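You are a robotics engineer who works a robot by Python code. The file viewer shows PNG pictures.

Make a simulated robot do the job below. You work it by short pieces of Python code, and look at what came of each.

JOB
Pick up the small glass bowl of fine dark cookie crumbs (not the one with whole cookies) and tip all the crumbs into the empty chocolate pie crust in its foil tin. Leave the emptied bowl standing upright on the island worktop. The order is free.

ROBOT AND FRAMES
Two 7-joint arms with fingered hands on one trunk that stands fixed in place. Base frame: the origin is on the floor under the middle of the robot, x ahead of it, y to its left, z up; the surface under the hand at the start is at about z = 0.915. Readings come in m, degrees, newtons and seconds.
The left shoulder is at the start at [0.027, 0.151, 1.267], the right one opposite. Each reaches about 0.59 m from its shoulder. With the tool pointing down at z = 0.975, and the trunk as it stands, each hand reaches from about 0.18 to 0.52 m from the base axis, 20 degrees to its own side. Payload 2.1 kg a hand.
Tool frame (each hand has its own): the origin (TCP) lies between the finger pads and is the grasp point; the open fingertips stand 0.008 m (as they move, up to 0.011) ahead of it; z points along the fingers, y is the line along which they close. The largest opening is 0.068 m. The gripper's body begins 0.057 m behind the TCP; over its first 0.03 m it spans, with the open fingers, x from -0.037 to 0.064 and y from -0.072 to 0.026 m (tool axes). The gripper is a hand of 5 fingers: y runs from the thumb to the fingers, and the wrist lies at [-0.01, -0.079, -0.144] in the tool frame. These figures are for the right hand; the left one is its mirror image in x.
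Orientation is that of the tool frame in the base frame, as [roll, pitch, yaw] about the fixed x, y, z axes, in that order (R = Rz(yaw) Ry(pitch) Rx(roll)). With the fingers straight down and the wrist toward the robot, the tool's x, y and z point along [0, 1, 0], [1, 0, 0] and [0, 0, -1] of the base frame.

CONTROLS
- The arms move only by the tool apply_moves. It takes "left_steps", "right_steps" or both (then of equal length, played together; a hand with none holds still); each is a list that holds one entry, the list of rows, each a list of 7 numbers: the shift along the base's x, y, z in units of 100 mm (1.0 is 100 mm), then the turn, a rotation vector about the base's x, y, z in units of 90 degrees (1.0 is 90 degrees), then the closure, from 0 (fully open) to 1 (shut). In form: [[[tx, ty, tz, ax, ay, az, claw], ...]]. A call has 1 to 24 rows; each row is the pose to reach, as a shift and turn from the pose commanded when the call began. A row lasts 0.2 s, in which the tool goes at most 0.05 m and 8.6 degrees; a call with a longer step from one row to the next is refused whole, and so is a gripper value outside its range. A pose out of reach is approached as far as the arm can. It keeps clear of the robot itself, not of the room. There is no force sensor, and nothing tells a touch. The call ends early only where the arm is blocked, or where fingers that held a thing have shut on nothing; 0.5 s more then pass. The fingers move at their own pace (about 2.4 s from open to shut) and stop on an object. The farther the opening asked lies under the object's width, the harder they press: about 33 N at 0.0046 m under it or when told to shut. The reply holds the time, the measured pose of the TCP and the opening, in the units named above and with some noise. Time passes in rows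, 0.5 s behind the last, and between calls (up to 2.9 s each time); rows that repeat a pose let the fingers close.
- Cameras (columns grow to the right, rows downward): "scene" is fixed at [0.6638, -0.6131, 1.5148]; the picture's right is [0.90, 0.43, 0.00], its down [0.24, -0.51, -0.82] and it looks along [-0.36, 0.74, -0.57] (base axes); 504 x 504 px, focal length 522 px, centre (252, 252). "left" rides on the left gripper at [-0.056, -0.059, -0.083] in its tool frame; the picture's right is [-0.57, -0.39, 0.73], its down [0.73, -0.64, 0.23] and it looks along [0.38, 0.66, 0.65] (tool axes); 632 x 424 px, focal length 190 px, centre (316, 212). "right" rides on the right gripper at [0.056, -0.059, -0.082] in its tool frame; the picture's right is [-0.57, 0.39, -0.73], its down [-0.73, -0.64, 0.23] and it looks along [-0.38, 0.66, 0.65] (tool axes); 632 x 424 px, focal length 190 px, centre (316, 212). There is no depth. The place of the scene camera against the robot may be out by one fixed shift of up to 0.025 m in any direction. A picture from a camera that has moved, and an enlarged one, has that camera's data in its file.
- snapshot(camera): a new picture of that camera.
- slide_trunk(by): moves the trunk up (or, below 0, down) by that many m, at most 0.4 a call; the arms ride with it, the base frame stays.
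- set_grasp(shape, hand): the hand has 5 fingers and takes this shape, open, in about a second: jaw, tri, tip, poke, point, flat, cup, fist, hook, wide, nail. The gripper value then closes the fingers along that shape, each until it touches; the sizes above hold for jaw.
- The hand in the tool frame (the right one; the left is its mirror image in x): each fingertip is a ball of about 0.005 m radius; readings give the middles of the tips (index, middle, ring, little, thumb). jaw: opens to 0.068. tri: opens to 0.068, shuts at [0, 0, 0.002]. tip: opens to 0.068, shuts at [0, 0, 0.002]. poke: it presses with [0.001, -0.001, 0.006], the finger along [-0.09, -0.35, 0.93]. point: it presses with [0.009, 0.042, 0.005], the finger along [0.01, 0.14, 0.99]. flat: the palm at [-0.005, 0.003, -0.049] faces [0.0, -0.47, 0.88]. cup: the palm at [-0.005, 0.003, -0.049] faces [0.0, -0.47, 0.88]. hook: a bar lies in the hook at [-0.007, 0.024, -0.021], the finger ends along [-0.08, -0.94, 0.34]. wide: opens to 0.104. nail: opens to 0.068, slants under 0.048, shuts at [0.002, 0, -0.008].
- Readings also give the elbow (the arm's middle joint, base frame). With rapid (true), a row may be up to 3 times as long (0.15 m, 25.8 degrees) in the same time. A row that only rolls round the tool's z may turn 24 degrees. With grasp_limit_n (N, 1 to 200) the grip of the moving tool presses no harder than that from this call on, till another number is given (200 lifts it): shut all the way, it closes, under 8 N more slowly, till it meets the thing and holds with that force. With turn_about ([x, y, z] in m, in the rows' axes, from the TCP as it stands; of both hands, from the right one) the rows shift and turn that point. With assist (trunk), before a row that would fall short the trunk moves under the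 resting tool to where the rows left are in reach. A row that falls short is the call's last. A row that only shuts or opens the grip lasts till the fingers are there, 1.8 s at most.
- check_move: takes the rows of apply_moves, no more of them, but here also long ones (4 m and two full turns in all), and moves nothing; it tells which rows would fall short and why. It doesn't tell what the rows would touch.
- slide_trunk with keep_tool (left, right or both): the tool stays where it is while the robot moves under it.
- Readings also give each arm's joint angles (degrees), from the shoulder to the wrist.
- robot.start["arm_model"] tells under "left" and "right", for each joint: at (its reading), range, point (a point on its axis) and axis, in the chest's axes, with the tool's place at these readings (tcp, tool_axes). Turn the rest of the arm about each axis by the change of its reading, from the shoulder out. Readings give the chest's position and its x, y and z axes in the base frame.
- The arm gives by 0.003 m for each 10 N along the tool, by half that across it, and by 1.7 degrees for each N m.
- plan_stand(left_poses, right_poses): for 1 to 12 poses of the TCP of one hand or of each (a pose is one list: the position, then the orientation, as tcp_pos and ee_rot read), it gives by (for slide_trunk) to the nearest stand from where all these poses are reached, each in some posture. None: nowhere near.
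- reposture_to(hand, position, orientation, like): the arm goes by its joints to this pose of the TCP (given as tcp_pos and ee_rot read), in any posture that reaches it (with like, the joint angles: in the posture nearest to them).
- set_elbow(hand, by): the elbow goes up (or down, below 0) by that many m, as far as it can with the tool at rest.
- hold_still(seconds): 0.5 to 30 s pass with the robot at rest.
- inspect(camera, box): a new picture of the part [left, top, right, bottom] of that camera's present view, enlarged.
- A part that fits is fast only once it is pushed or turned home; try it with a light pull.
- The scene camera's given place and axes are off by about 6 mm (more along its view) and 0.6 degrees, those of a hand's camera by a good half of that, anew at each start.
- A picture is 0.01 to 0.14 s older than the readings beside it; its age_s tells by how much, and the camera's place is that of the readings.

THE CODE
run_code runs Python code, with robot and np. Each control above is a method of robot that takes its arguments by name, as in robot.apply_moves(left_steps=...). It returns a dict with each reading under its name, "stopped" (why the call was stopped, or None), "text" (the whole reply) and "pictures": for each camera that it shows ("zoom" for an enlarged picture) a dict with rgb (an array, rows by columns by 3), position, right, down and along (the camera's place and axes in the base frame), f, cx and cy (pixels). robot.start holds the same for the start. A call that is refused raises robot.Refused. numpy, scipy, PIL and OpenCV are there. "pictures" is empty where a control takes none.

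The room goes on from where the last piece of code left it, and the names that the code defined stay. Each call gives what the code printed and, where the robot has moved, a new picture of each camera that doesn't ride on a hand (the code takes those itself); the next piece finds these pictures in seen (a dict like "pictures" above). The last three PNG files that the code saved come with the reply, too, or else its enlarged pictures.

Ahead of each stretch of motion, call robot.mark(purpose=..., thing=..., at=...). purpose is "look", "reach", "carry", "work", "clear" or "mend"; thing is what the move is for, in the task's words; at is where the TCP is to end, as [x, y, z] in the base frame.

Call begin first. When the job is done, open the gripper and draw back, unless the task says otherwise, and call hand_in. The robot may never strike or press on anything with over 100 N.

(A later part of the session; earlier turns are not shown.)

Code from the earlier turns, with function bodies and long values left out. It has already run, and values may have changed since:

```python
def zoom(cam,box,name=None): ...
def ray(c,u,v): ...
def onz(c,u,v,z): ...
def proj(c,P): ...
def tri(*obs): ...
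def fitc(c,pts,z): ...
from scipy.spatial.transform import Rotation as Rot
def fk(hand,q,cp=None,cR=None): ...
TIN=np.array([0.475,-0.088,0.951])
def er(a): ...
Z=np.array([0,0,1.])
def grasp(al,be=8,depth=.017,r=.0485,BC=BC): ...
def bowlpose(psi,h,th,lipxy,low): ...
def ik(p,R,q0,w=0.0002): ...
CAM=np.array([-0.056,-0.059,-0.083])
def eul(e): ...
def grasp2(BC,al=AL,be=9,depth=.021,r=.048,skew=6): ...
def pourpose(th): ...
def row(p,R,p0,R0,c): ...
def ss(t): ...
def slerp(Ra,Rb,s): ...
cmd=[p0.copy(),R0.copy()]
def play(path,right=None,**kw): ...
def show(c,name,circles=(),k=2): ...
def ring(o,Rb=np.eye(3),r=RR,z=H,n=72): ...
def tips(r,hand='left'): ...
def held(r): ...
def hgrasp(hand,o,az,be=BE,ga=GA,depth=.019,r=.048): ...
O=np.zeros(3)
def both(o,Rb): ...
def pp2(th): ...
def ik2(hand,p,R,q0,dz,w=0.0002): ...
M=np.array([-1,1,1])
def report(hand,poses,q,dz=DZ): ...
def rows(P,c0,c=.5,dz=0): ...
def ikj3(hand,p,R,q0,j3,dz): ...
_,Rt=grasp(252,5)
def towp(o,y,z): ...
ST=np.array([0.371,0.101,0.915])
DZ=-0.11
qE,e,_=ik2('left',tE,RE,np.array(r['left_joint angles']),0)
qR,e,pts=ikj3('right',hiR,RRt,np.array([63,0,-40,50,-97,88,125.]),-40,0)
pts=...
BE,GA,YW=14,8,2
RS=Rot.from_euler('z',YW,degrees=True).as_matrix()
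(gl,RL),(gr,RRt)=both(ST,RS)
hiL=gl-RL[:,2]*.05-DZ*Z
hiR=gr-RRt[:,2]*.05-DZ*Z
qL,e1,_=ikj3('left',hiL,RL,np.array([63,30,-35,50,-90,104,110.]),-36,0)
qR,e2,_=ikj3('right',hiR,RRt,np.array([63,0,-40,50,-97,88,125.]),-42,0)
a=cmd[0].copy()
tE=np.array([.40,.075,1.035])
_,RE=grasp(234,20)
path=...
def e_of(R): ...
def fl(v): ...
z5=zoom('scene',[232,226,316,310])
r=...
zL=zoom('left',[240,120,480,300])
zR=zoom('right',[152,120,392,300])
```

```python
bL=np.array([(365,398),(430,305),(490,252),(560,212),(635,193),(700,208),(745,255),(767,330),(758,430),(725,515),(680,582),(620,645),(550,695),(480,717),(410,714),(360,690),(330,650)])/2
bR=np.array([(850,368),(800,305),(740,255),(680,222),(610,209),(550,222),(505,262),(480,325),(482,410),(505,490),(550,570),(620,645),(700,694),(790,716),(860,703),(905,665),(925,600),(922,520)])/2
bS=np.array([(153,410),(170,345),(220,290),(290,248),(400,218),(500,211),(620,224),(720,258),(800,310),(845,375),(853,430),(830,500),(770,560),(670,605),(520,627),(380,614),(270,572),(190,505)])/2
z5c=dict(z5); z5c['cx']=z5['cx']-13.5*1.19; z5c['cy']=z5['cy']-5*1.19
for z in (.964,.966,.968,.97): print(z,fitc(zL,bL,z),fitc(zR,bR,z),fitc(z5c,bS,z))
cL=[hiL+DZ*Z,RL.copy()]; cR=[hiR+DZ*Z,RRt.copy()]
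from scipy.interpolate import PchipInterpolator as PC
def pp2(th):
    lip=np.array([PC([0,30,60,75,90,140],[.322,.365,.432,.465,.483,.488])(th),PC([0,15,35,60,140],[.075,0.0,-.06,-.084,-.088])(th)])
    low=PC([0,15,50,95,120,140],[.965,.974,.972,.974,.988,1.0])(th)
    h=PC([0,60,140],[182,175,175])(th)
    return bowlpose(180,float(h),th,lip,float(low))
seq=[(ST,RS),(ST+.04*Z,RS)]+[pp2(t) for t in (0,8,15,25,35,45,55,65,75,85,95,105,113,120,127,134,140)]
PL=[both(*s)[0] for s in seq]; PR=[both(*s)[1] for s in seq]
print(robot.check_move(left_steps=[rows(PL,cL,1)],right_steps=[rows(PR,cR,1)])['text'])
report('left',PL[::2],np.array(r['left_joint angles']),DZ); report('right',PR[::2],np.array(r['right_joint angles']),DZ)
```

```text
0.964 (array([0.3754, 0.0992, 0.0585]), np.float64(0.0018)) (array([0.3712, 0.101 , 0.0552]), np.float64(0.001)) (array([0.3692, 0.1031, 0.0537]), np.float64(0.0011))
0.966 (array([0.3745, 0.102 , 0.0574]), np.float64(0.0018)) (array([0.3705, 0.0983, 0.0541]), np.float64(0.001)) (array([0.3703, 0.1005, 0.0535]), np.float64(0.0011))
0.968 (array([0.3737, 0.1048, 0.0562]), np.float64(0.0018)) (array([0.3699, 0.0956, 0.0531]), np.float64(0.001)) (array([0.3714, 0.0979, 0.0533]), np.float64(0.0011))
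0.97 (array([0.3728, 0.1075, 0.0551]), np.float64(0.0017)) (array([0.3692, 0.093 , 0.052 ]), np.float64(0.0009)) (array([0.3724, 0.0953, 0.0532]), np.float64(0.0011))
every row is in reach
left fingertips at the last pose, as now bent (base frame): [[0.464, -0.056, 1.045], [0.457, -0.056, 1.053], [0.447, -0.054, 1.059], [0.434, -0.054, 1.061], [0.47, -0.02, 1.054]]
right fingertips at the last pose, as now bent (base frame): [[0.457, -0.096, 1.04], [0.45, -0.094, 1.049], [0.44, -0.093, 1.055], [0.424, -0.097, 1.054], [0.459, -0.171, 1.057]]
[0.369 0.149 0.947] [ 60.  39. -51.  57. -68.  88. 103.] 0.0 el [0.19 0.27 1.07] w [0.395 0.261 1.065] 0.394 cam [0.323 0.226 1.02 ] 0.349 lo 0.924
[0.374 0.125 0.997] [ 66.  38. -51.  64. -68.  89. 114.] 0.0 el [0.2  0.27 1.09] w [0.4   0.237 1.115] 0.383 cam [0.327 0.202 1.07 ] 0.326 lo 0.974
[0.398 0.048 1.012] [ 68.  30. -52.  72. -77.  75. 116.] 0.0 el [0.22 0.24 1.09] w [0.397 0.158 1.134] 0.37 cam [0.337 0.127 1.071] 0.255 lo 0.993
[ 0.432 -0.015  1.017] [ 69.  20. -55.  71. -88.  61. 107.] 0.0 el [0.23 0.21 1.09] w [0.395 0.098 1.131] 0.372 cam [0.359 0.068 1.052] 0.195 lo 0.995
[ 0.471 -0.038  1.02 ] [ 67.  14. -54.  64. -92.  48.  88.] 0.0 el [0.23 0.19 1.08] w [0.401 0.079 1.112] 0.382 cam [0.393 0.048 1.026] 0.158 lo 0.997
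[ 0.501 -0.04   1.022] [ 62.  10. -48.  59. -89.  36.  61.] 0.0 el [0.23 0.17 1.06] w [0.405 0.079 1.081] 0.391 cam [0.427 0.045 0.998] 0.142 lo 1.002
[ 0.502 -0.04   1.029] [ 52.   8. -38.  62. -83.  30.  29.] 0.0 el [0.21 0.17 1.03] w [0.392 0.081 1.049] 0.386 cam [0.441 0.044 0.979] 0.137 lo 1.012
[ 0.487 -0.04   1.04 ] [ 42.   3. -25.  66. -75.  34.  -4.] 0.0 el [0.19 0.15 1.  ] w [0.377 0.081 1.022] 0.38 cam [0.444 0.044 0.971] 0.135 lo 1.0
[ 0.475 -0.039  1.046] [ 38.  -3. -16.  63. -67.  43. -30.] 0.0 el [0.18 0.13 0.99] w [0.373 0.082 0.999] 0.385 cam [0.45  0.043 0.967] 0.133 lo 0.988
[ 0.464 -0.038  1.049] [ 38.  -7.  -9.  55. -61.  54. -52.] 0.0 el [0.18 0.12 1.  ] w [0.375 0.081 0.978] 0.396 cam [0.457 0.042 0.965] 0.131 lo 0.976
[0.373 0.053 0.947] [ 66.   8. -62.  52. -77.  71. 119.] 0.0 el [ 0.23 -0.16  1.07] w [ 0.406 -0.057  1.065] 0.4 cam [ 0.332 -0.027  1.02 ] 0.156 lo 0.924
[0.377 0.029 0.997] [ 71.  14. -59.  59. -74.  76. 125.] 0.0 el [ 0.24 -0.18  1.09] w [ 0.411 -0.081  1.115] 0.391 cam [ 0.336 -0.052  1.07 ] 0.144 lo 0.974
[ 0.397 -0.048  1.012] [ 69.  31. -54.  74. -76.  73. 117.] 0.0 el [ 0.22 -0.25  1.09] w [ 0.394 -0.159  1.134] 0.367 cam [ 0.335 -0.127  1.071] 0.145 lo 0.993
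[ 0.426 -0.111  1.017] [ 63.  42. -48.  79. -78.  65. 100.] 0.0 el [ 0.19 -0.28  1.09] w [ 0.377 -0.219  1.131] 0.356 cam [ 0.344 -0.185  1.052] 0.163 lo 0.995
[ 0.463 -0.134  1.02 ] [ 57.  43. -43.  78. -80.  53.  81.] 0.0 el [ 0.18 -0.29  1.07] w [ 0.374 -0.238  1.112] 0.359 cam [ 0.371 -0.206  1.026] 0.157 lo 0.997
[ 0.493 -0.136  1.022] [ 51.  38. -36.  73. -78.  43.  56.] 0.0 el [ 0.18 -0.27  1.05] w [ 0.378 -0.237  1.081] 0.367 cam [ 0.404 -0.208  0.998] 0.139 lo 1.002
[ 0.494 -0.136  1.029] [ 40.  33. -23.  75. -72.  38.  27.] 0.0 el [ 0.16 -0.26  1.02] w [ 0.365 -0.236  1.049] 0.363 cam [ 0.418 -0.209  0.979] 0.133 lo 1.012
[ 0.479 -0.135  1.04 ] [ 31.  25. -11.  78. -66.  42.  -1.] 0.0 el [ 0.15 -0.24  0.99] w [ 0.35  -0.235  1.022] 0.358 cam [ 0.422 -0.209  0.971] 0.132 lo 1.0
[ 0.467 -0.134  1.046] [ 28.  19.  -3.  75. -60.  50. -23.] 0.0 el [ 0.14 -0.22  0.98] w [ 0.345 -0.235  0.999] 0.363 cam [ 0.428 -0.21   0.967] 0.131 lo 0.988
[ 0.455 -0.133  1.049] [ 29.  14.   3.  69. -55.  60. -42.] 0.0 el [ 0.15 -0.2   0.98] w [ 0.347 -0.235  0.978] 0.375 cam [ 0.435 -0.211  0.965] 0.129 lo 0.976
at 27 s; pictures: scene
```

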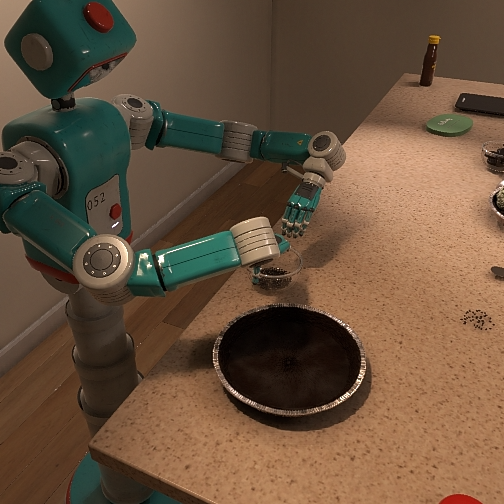

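```python
ST=np.array([0.372,0.100,0.915])
GL=hgrasp('left',O,90,BE,GA,.020,.047); GR=hgrasp('right',O,-90,BE,GA,.020,.047)
(gl,RL),(gr,RRt)=both(ST,RS)
cL[0]=np.array(r['left_tcp_pos']); cR[0]=np.array(r['right_tcp_pos'])
def play2(PL,PR,c,cr=None,**kw):
    c=np.broadcast_to(c,len(PL)); cr=c if cr is None else np.broadcast_to(cr,len(PL))
    L=[fl(row(p,R,cL[0],cL[1],k)) for (p,R),k in zip(PL,c)]; Rw=[fl(row(p,R,cR[0],cR[1],k)) for (p,R),k in zip(PR,cr)]
    r=robot.apply_moves(left_steps=[L],right_steps=[Rw],**kw)
    cL[:]=[PL[-1][0].copy(),PL[-1][1].copy()]; cR[:]=[PR[-1][0].copy(),PR[-1][1].copy()]
    print('stopped:',r['stopped']); print(r['text'])
    for h,c_ in (('left',cL),('right',cR)):
        print(h,'err',(np.array(r[h+'_tcp_pos'])-c_[0]).round(4),np.degrees(Rot.from_matrix(eul(r[h+'_ee_rot'])@c_[1].T).as_rotvec()).round(2))
    print('apart',np.linalg.norm(np.array(r['left_tcp_pos'])-r['right_tcp_pos']).round(4))
    return r
def pics(circ=()):
    zL=zoom('left',[200,90,470,310]); show(zL,'zL.png',circ)
    zR=zoom('right',[162,90,432,310]); show(zR,'zR.png',circ)
    return zL,zR
N=7
PL=[(cL[0]+(gl-cL[0])*ss(i/N),RL) for i in range(1,N+1)]; PR=[(cR[0]+(gr-cR[0])*ss(i/N),RRt) for i in range(1,N+1)]
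robot.mark(purpose='reach',thing='small glass bowl of cookie crumbs',at=fl(gr))
r=play2(PL,PR,0.6,grasp_limit_n=12)
zL,zR=pics([ring(ST)])
```

```text
stopped: None
time: 28.9
left_tcp_pos: [0.3691, 0.1452, 0.9437]
left_ee_rot: [166.1, 7.9, -0.1]
left_grip_width: 0.0275
left_shape: jaw
left_fingertips: [[-0.0044, 0.0181, 0.0032], [0.0061, 0.0179, 0.0029], [0.0178, 0.0179, -0.0001], [0.0281, 0.0205, -0.0085], [-0.0007, -0.0192, 0.0021]]
left_joint angles: [59.2, 41.8, -50.4, 64.7, -67.8, 85.4, 105.8]
left_elbow: [0.1889, 0.282, 1.0702]
right_tcp_pos: [0.3732, 0.0542, 0.9444]
right_ee_rot: [165.8, -8.0, -176.1]
right_grip_width: 0.0281
right_shape: jaw
right_fingertips: [[0.004, 0.0186, 0.0032], [-0.0062, 0.0194, 0.0024], [-0.0182, 0.019, 0.0001], [-0.0285, 0.0205, -0.0083], [-0.0003, -0.0196, 0.0023]]
right_joint angles: [66.4, 11.3, -61.9, 59.1, -77.5, 69.2, 122.2]
right_elbow: [0.2363, -0.1702, 1.0651]
left joints allow a turn about the tool's z of: [30.0, -50.0]
right joints allow a turn about the tool's z of: [30.0, -20.0]
trunk travel left (down, up): [-0.396, 0.507]
chest position: [0.0209, 0.0017, 1.1574]
chest axes: [[0.9976, -0.0001, -0.0693], [0.0, 1.0, -0.0011], [0.0693, 0.0011, 0.9976]]
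left err [-0.0013 -0.0018 -0.0023] [ 0.23  0.14 -0.18]
right err [-0.0004  0.0012 -0.0016] [ 0.05  0.24 -0.06]
apart 0.0911
at 29 s; pictures: scene, zL.png, zR.png
```

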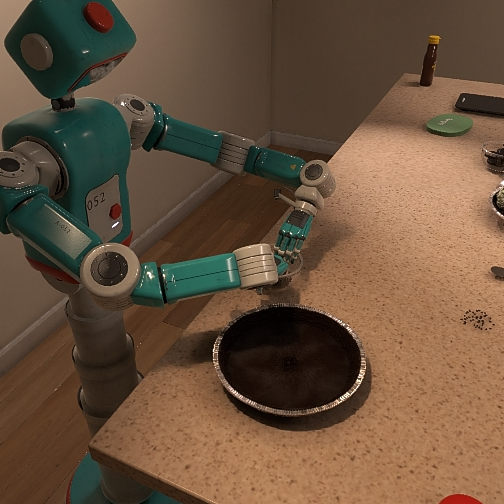

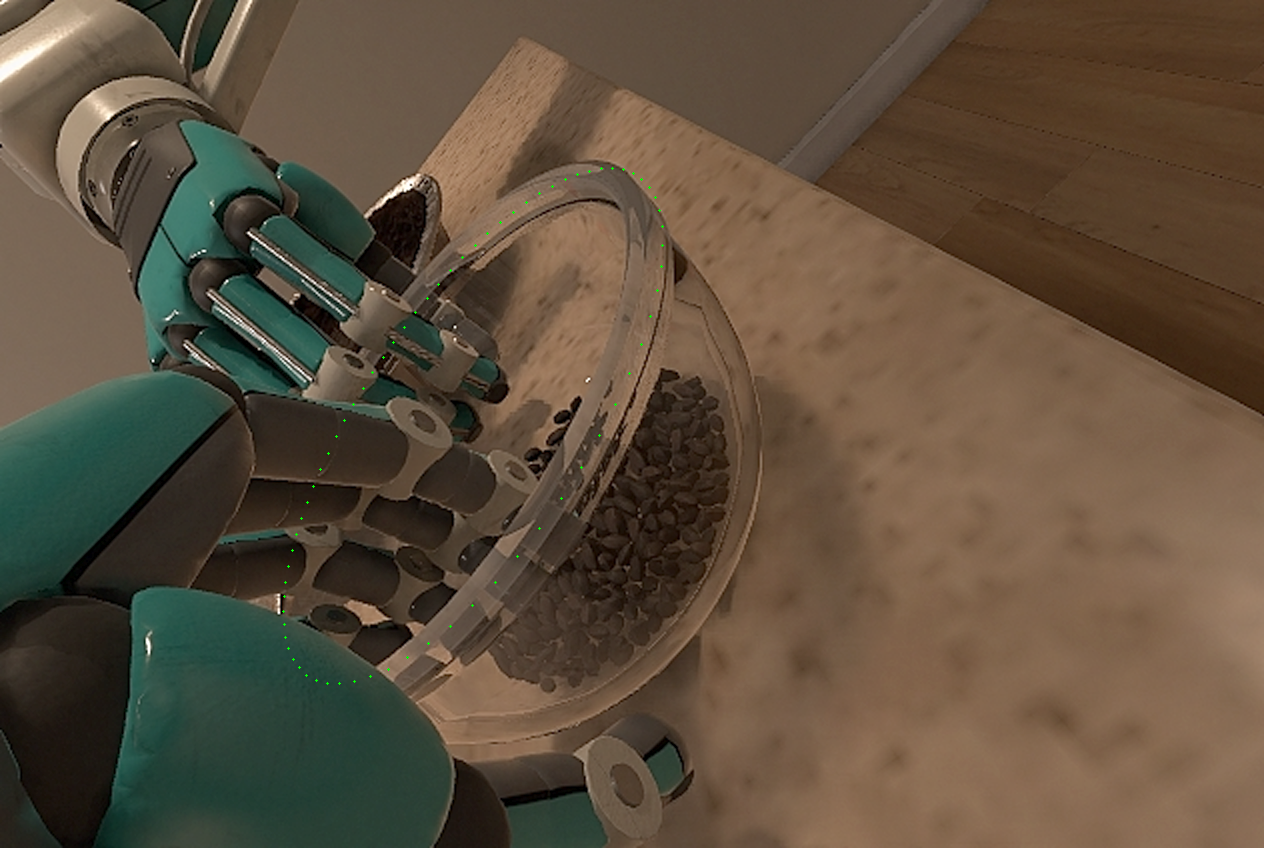

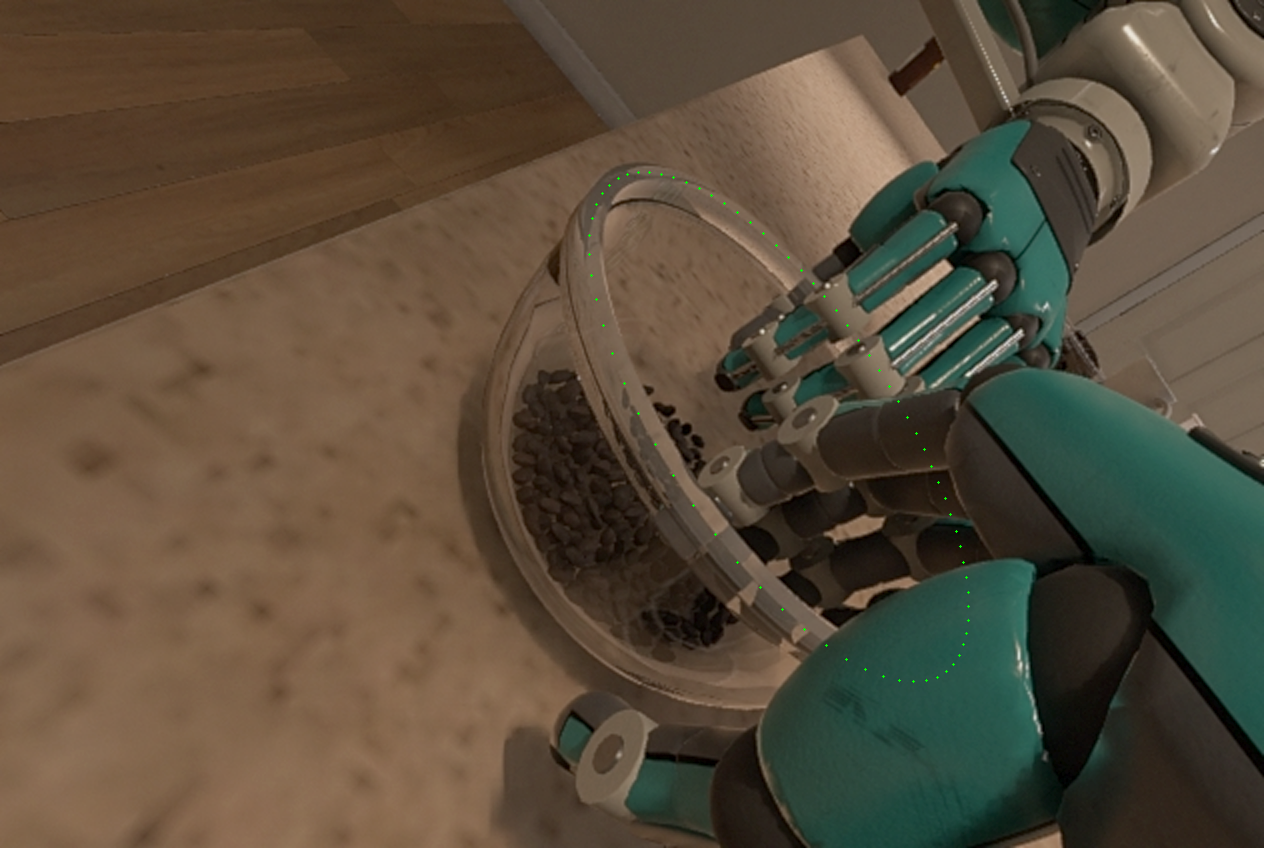

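```python
cL[0]=np.array(r['left_tcp_pos']); cR[0]=np.array(r['right_tcp_pos'])
r=play2([(gl,RL)]*3,[(gr,RRt)]*3,[.7,1,1],grasp_limit_n=12)
g2=r
zL,zR=pics([ring(ST)])
z5=zoom('scene',[222,206,326,310]); show(z5,'z5.png')
```

```text
stopped: None
time: 31.1
left_tcp_pos: [0.3695, 0.1478, 0.947]
left_ee_rot: [165.8, 7.8, -0.1]
left_grip_width: 0.0015
left_shape: jaw
left_fingertips: [[-0.003, 0.0042, 0.0041], [0.0057, 0.0041, 0.0016], [0.0176, 0.005, 0.0006], [0.0279, 0.0127, -0.0079], [0.0001, -0.0049, 0.0011]]
left_joint angles: [59.8, 41.7, -50.3, 64.1, -67.7, 86.0, 105.6]
left_elbow: [0.1877, 0.2829, 1.0694]
right_tcp_pos: [0.3745, 0.0508, 0.9462]
right_ee_rot: [165.7, -8.0, -176.0]
right_grip_width: 0.0066
right_shape: jaw
right_fingertips: [[0.0041, 0.0057, 0.0021], [-0.0069, 0.0065, 0.0017], [-0.0179, 0.0093, 0.0008], [-0.0288, 0.0156, -0.0077], [0.0006, -0.0017, 0.0004]]
right_joint angles: [66.7, 11.4, -61.8, 58.8, -77.3, 69.7, 121.9]
right_elbow: [0.2346, -0.174, 1.0703]
left joints allow a turn about the tool's z of: [30.0, -50.0]
right joints allow a turn about the tool's z of: [30.0, -20.0]
trunk travel left (down, up): [-0.396, 0.507]
chest position: [0.0207, 0.0017, 1.1574]
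chest axes: [[0.9976, -0.0001, -0.069], [0.0, 1.0, -0.0011], [0.069, 0.0011, 0.9976]]
left err [-0.0009  0.0008  0.001 ] [-0.07  0.04 -0.14]
right err [ 0.0009 -0.0022  0.0002] [0.15 0.25 0.03]
apart 0.0971
at 31 s; pictures: scene, zL.png, zR.png, z5.png
```

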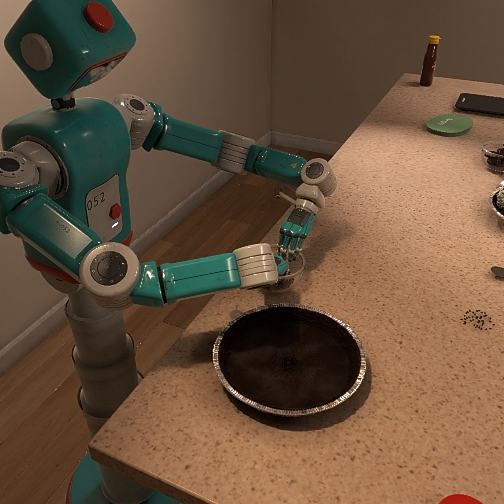

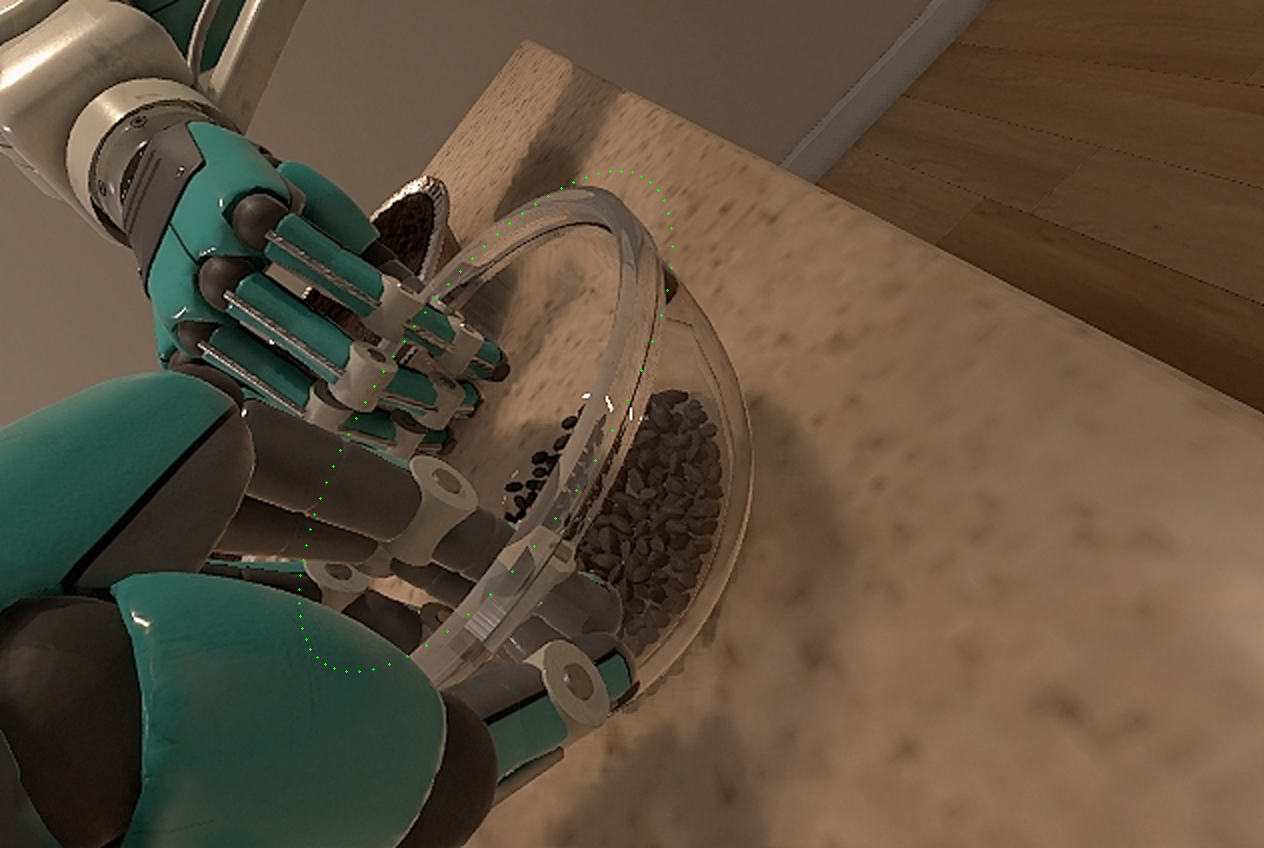

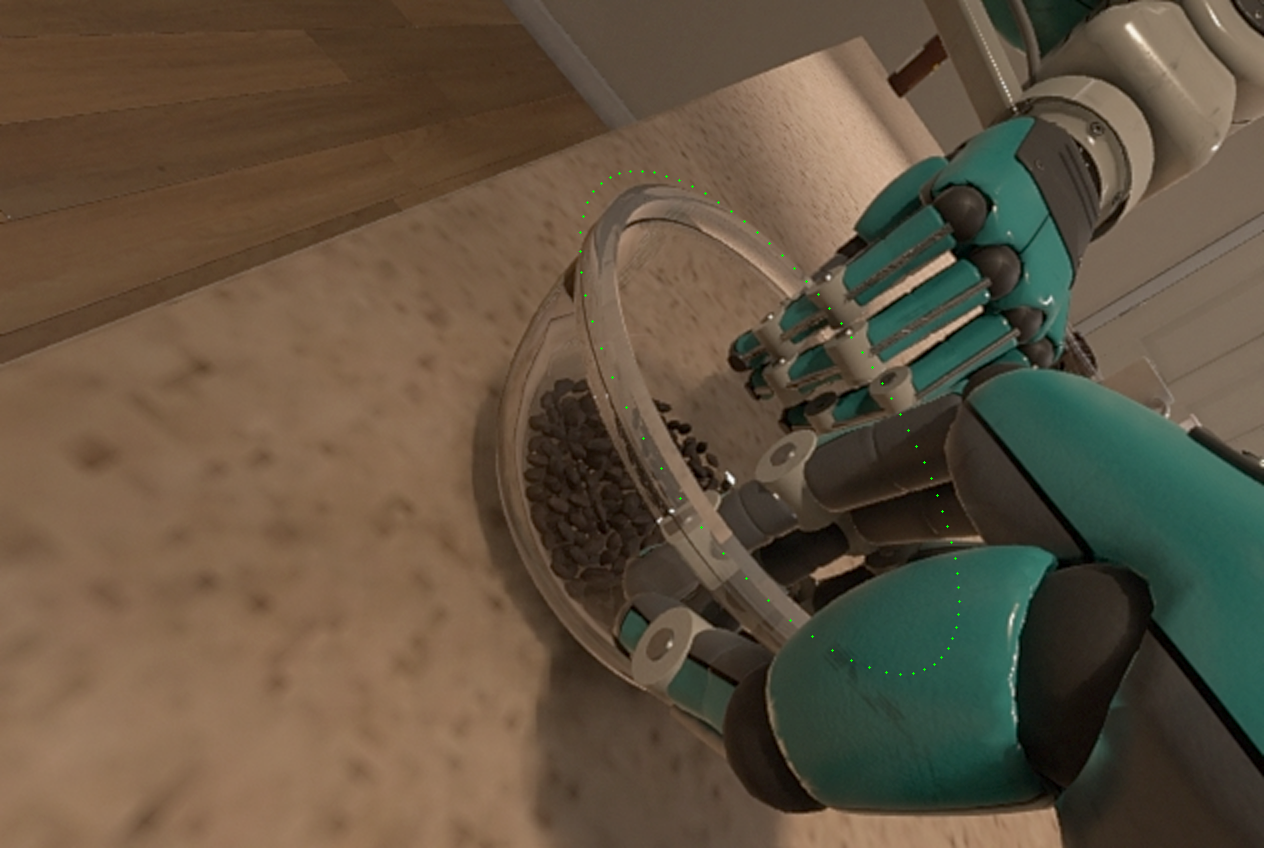

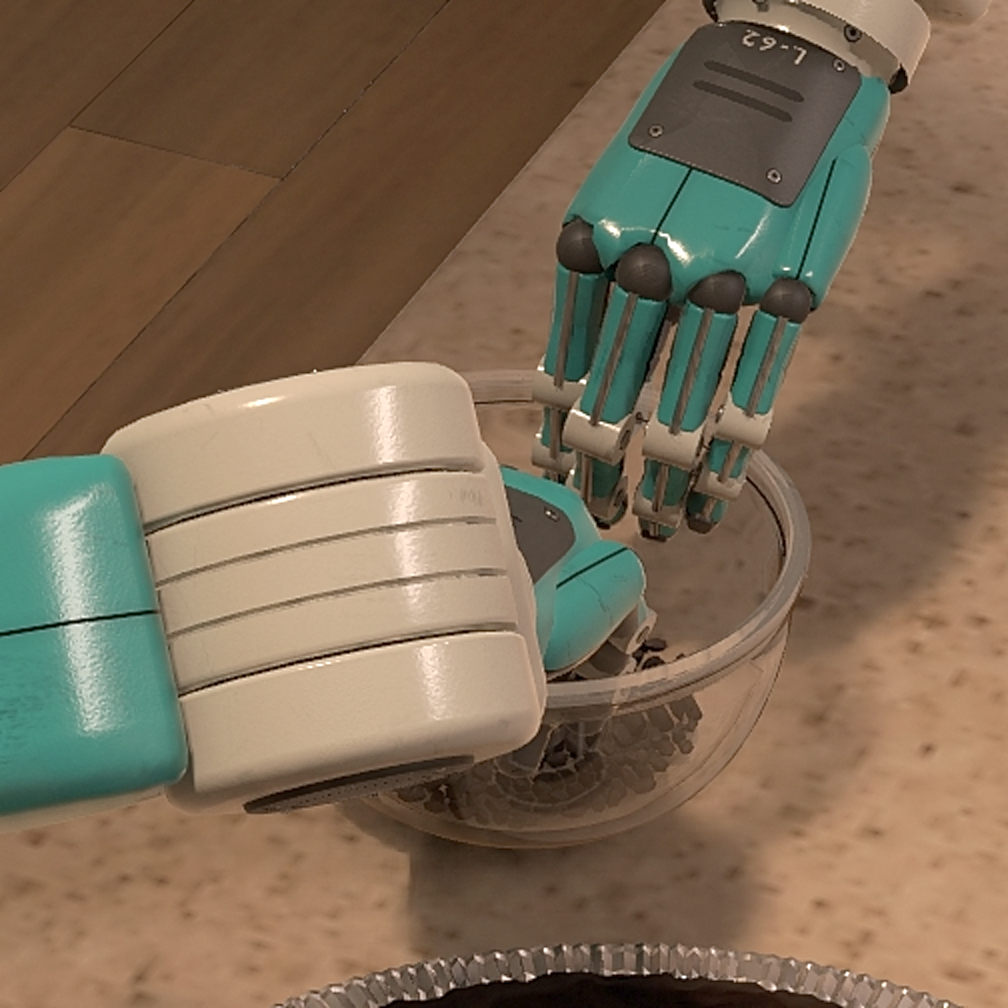

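```python
def go(seq,c=1.0,**kw):
    return play2([both(*s)[0] for s in seq],[both(*s)[1] for s in seq],c,**kw)
robot.mark(purpose='carry',thing='small glass bowl of cookie crumbs',at=fl(both(*pp2(45))[1][0]))
r=go([(ST+Z*d,RS) for d in (.003,.010,.018,.022)])
zL,zR=pics([ring(ST+.022*Z)])
z5=zoom('scene',[222,206,326,310]); show(z5,'z5.png')
```

```text
stopped: None
time: 32.4
left_tcp_pos: [0.3692, 0.1466, 0.9685]
left_ee_rot: [165.9, 7.8, -0.1]
left_grip_width: 0.0015
left_shape: jaw
left_fingertips: [[-0.0041, 0.0036, 0.0023], [0.0057, 0.0041, 0.0016], [0.0176, 0.005, 0.0006], [0.0279, 0.0127, -0.0079], [0.0008, -0.0069, 0.0012]]
left_joint angles: [62.1, 43.0, -49.8, 67.1, -66.9, 87.3, 109.7]
left_elbow: [0.1889, 0.2836, 1.0778]
right_tcp_pos: [0.3755, 0.0502, 0.9684]
right_ee_rot: [165.8, -8.0, -176.1]
right_grip_width: 0.0047
right_shape: jaw
right_fingertips: [[0.0043, 0.0054, 0.0014], [-0.0083, 0.0055, 0.0023], [-0.0178, 0.0077, 0.001], [-0.0275, 0.0141, -0.0086], [0.0021, -0.003, 0.0003]]
right_joint angles: [69.0, 12.6, -61.4, 62.2, -76.9, 70.8, 126.0]
right_elbow: [0.2398, -0.1745, 1.0772]
left joints allow a turn about the tool's z of: [40.0, -40.0]
right joints allow a turn about the tool's z of: [30.0, -20.0]
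trunk travel left (down, up): [-0.396, 0.507]
chest position: [0.0212, 0.0018, 1.1574]
chest axes: [[0.9976, -0.0001, -0.0695], [0.0, 1.0, -0.0012], [0.0695, 0.0012, 0.9976]]
left err [-0.0012 -0.0004  0.0005] [ 0.03  0.04 -0.16]
right err [ 0.0019 -0.0028  0.0004] [ 0.05  0.24 -0.06]
apart 0.0966
at 32 s; pictures: scene, zL.png, zR.png, z5.png
```

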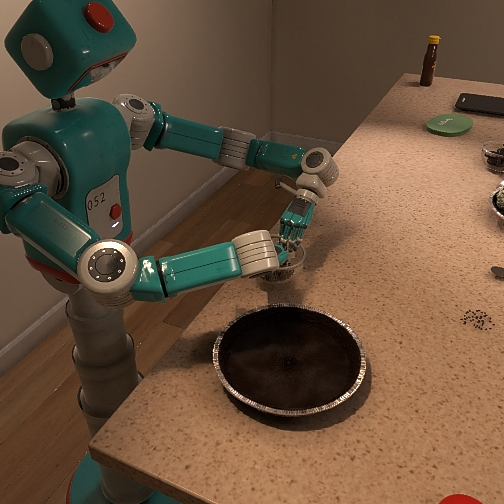

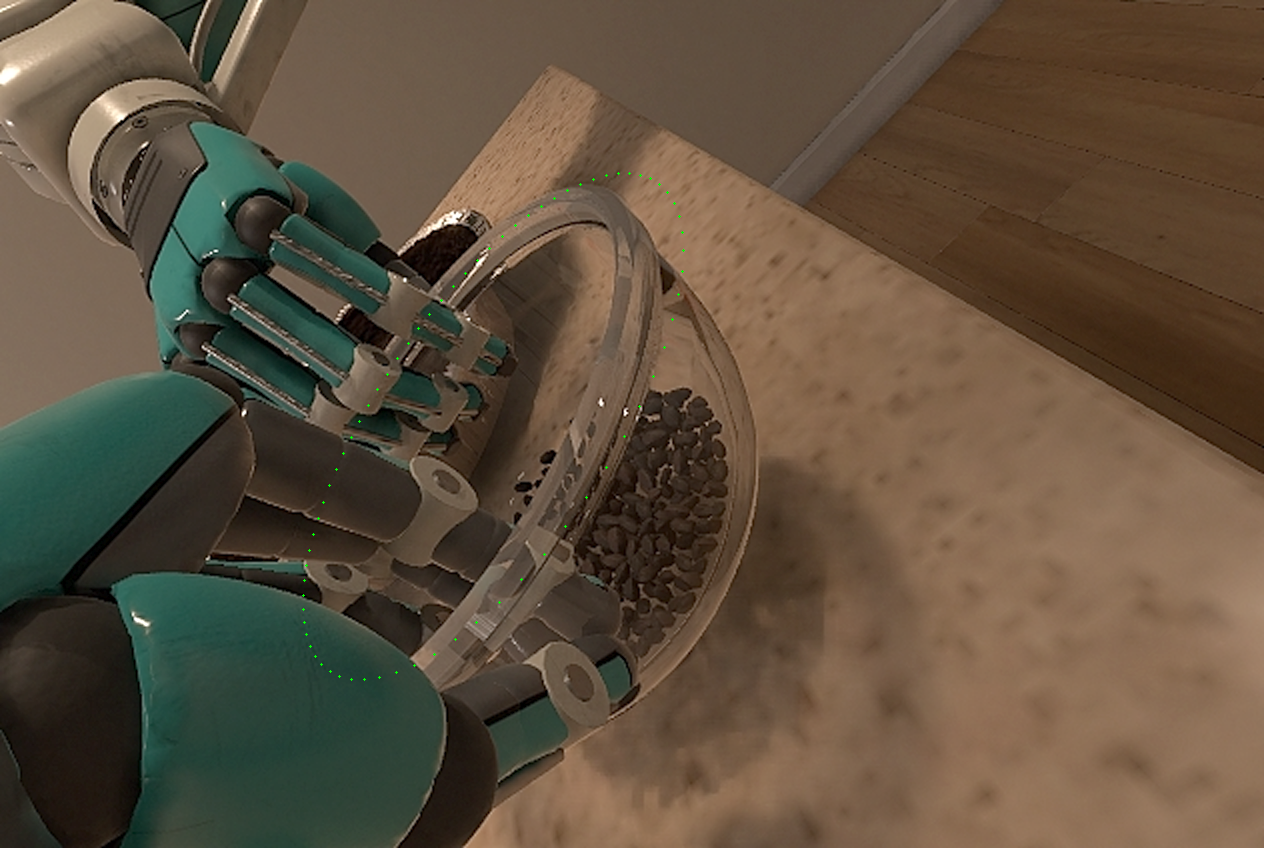

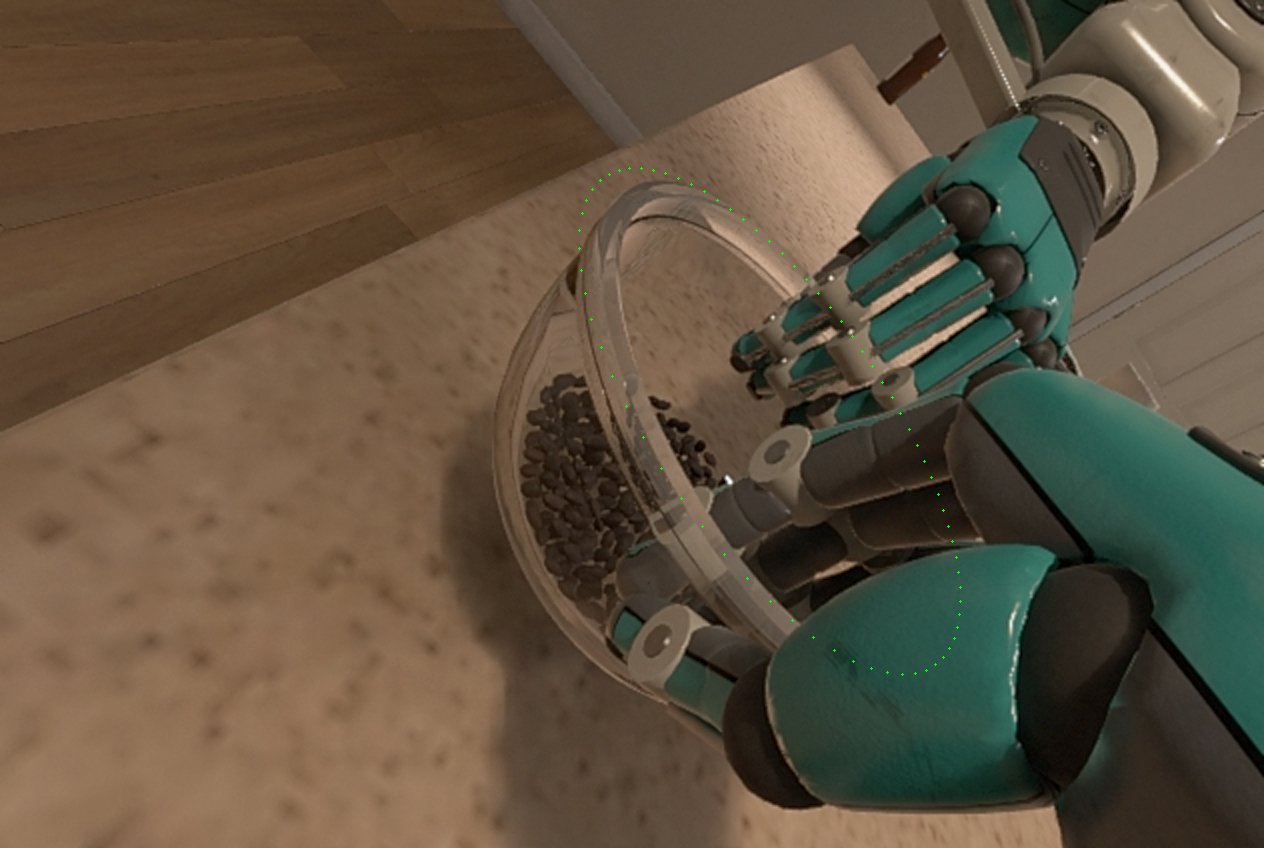

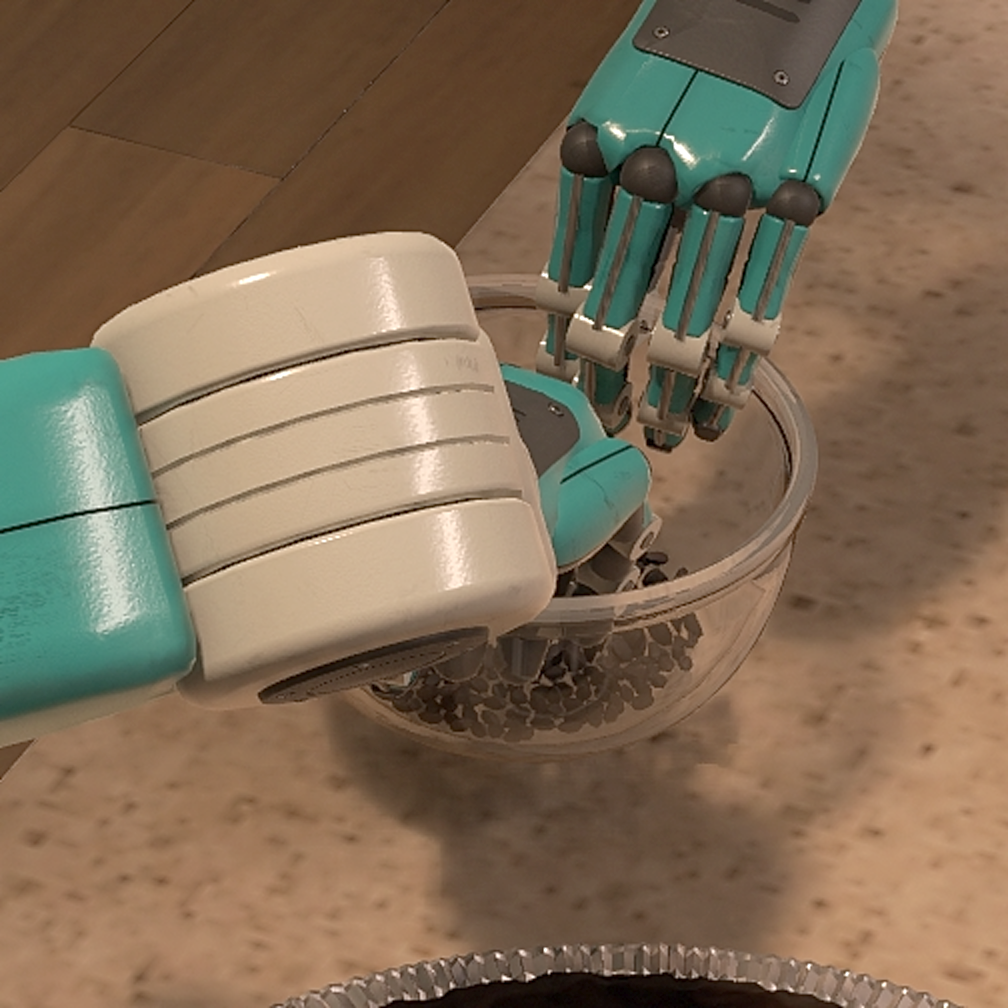

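```python
cL[0]=cL[0]+[-0.0004,0,0.0008]; cR[0]=cR[0]+[0.0013,-0.0018,0.0004]
ST=ST+[0.005,-0.001,0]; o_now=ST+.022*Z
GL=(RS.T@(cL[0]-o_now),RS.T@cL[1]); GR=(RS.T@(cR[0]-o_now),RS.T@cR[1])
def pp2(th):
    lip=np.array([PC([0,30,60,75,90,140],[.325,.368,.435,.467,.484,.488])(th),PC([0,15,35,60,140],[.075,0.0,-.06,-.084,-.088])(th)])
    low=PC([0,15,50,90,105,120,140],[.965,.976,.974,.976,.988,1.0,1.012])(th)
    h=PC([0,60,140],[182,177,177])(th)
    return bowlpose(180,float(h),th,lip,float(low))
seq=[(ST+[0,-.002,.028],RS),(ST+[0,-.01,.04],RS)]+[pp2(t) for t in (0,3.5,8,13,19,25,31,37,42,46.5,50,52)]
r=go(seq)
def state(th):
    o,Rb=pp2(th); pics([ring(o,Rb)])
    z5=zoom('scene',[170,220,390,440]); show(z5,'z5.png')
state(52)
```

```text
stopped: None
time: 35.7
left_tcp_pos: [0.4639, -0.0382, 1.0177]
left_ee_rot: [167.8, -44.2, -5.4]
left_grip_width: 0.0019
left_shape: jaw
left_fingertips: [[-0.0019, 0.0047, 0.0016], [0.0067, 0.0043, 0.0017], [0.0176, 0.005, 0.0006], [0.0287, 0.0102, -0.0078], [0.0008, -0.0069, 0.0012]]
left_joint angles: [67.8, 19.0, -56.3, 75.0, -96.8, 46.9, 101.0]
left_elbow: [0.2333, 0.2031, 1.0772]
right_tcp_pos: [0.4594, -0.1325, 1.0205]
right_ee_rot: [167.8, 44.2, 179.8]
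right_grip_width: 0.0053
right_shape: jaw
right_fingertips: [[0.0026, 0.0066, 0.0015], [-0.007, 0.0071, 0.0016], [-0.0178, 0.0077, 0.001], [-0.0296, 0.0136, -0.0072], [-0.0001, -0.003, -0.0006]]
right_joint angles: [59.3, 45.1, -43.7, 80.5, -77.5, 55.2, 83.0]
right_elbow: [0.1804, -0.2925, 1.0786]
left joints allow a turn about the tool's z of: [250.0, -60.0]
right joints allow a turn about the tool's z of: [40.0, -220.0]
trunk travel left (down, up): [-0.396, 0.507]
chest position: [0.0193, -0.0015, 1.157]
chest axes: [[0.9976, 0.0, -0.0695], [0.0, 1.0, 0.0009], [0.0695, -0.0009, 0.9976]]
left err [ 0.0002 -0.0037  0.0003] [-0.15  0.02  0.01]
right err [-0.0009 -0.0022  0.0021] [0.15 0.   0.12]
apart 0.0944
at 36 s; pictures: scene, zL.png, zR.png, z5.png
```

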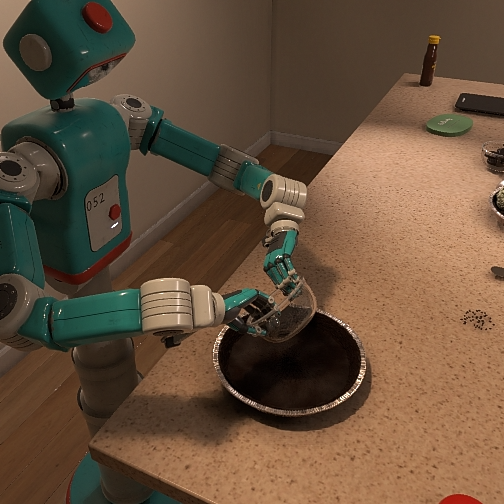

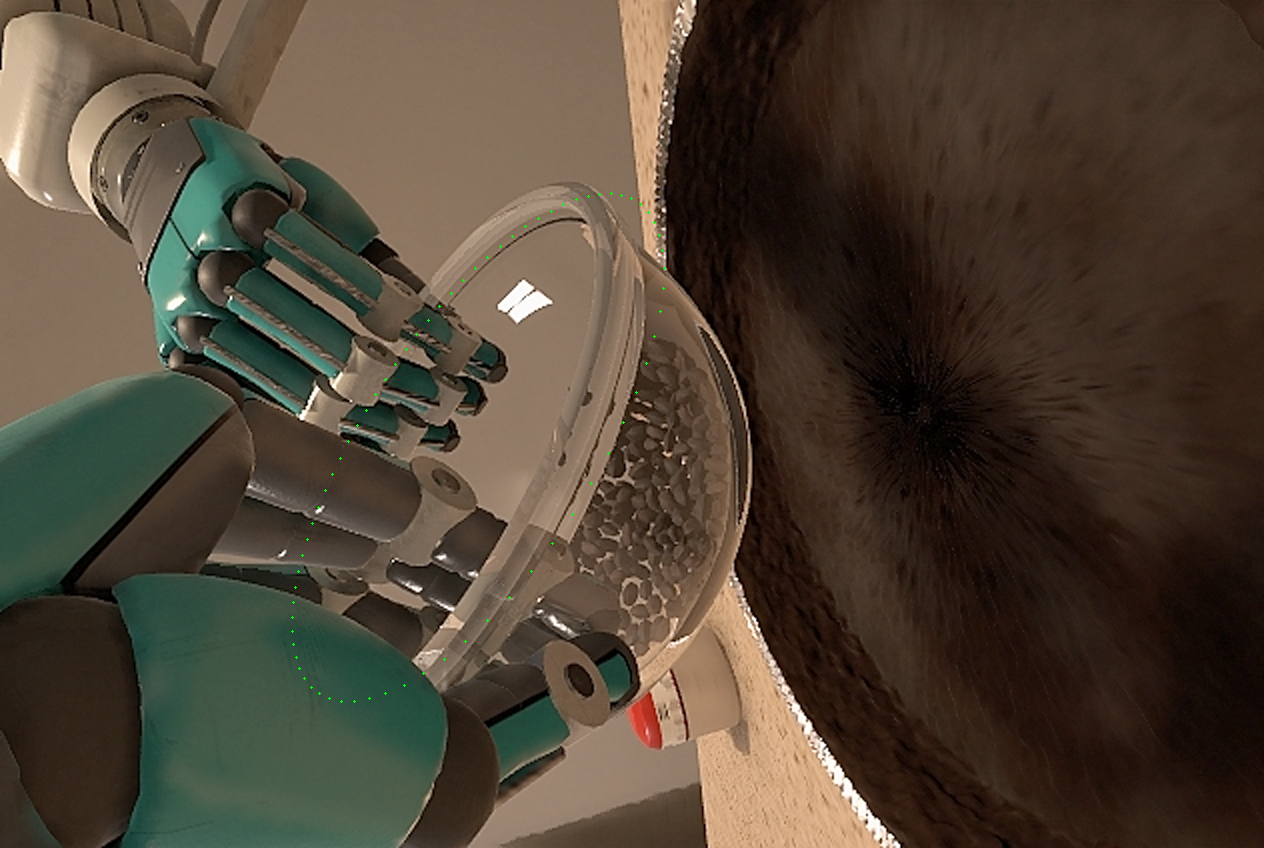

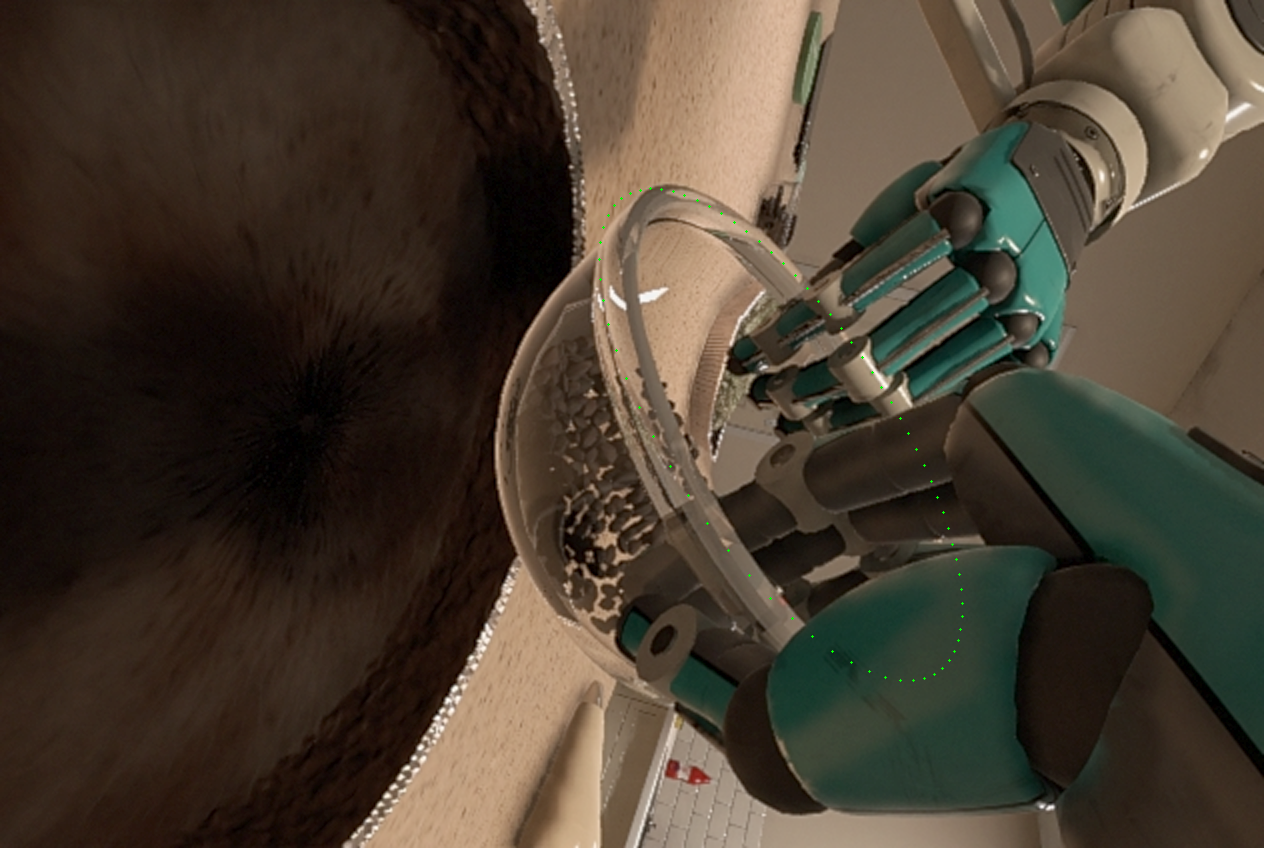

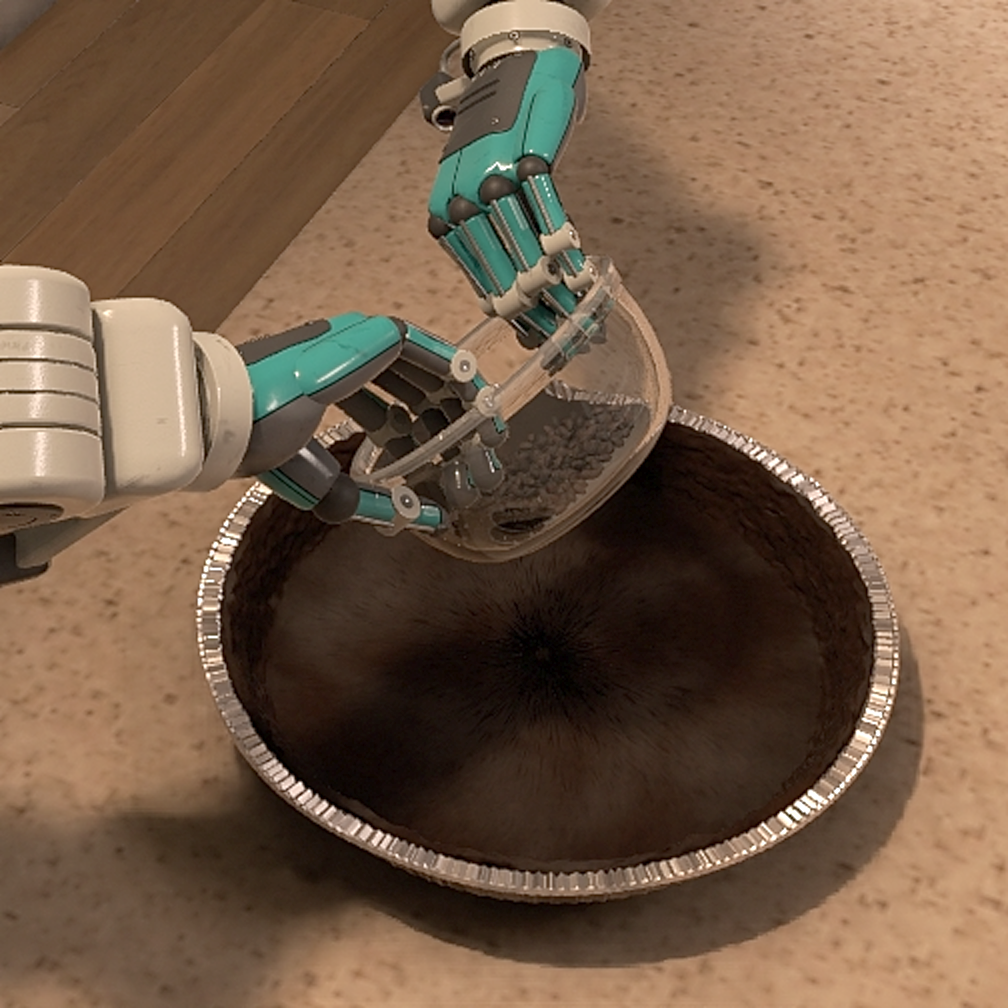

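```python
zL=zoom('left',[200,90,470,310]); zR=zoom('right',[162,90,432,310]); z5=zoom('scene',[170,220,390,440])
cc=tri((zL,923/2,411/2),(zR,307/2,422/2),(z5,541/2,654/2)); print('crust centre',cc)
def pp2(th):
    lip=np.array([PC([0,30,60,75,90,140,165],[.325,.368,.435,.467,.484,.488,.488])(th),PC([0,15,35,60,140,165],[.075,0.0,-.06,-.084,-.086,-.086])(th)])
    low=PC([0,15,50,90,105,120,140,165],[.965,.976,.974,.976,.988,1.0,1.016,1.045])(th)
    h=PC([0,60,165],[182,177,177])(th)
    return bowlpose(180,float(h),th,lip,float(low))
ths=[55,60,66,72,78,83,88,92,96,99,102,105,108,111,113]
chk=[pp2(t) for t in ths+[120,127,134,141,148,155,160]]
t=robot.check_move(left_steps=[rows([both(*s)[0] for s in chk],cL,1)],right_steps=[rows([both(*s)[1] for s in chk],cR,1)])['text']; print(t)
chk=chk[:len(ths)]
t=robot.check_move(left_steps=[rows([both(*s)[0] for s in chk],cL,1)],right_steps=[rows([both(*s)[1] for s in chk],cR,1)])['text']
if t.startswith('every row') and np.linalg.norm(cc[0][:2]-TIN[:2])<.012:
    robot.mark(purpose='work',thing='tip the cookie crumbs into the chocolate pie crust',at=fl(both(*pp2(135))[1][0]))
    r=go([pp2(t) for t in ths]); state(113)
```

```text
crust centre (array([ 0.47620654, -0.08880676,  0.92770619]), [0.0035, 0.0037, 0.0047])
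every row is in reach
left fingertips at the last pose, as now bent (base frame): [[0.454, -0.04, 1.073], [0.445, -0.04, 1.078], [0.435, -0.041, 1.082], [0.421, -0.043, 1.077], [0.453, -0.03, 1.075]]
right fingertips at the last pose, as now bent (base frame): [[0.45, -0.125, 1.072], [0.44, -0.125, 1.077], [0.43, -0.122, 1.081], [0.417, -0.118, 1.077], [0.446, -0.133, 1.074]]
stopped: None
time: 39.8
left_tcp_pos: [0.4901, -0.04, 1.0454]
left_ee_rot: [-20.9, -74.5, -175.2]
left_grip_width: 0.0015
left_shape: jaw
left_fingertips: [[-0.0019, 0.0047, 0.0016], [0.0087, 0.004, 0.0023], [0.0193, 0.0057, 0.0009], [0.0289, 0.0092, -0.0081], [0.0015, -0.0065, 0.0011]]
left_joint angles: [42.8, 7.7, -32.4, 74.2, -75.4, 25.0, 3.0]
left_elbow: [0.1879, 0.1667, 1.0006]
right_tcp_pos: [0.4832, -0.1359, 1.047]
right_ee_rot: [-20.6, 74.7, -10.1]
right_grip_width: 0.0053
right_shape: jaw
right_fingertips: [[0.0057, 0.0071, 0.0019], [-0.007, 0.0071, 0.0016], [-0.0185, 0.0087, 0.0014], [-0.027, 0.0131, -0.0081], [0.0017, -0.0011, 0.0002]]
right_joint angles: [33.2, 29.0, -13.7, 81.0, -61.7, 40.4, 0.0]
right_elbow: [0.1504, -0.2502, 1.0009]
left joints allow a turn about the tool's z of: [10.0, -70.0]
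right joints allow a turn about the tool's z of: [150.0, -80.0]
trunk travel left (down, up): [-0.396, 0.507]
chest position: [0.0188, -0.0015, 1.157]
chest axes: [[0.9976, 0.0001, -0.0691], [0.0, 1.0, 0.001], [0.0691, -0.001, 0.9976]]
left err [ 0.0018 -0.0024 -0.0008] [ 0.01 -0.15  0.51]
right err [ 0.0002 -0.0025 -0.0009] [ 0.09  0.04 -0.1 ]
apart 0.0962
at 42 s; pictures: scene, zL.png, zR.png, z5.png
```

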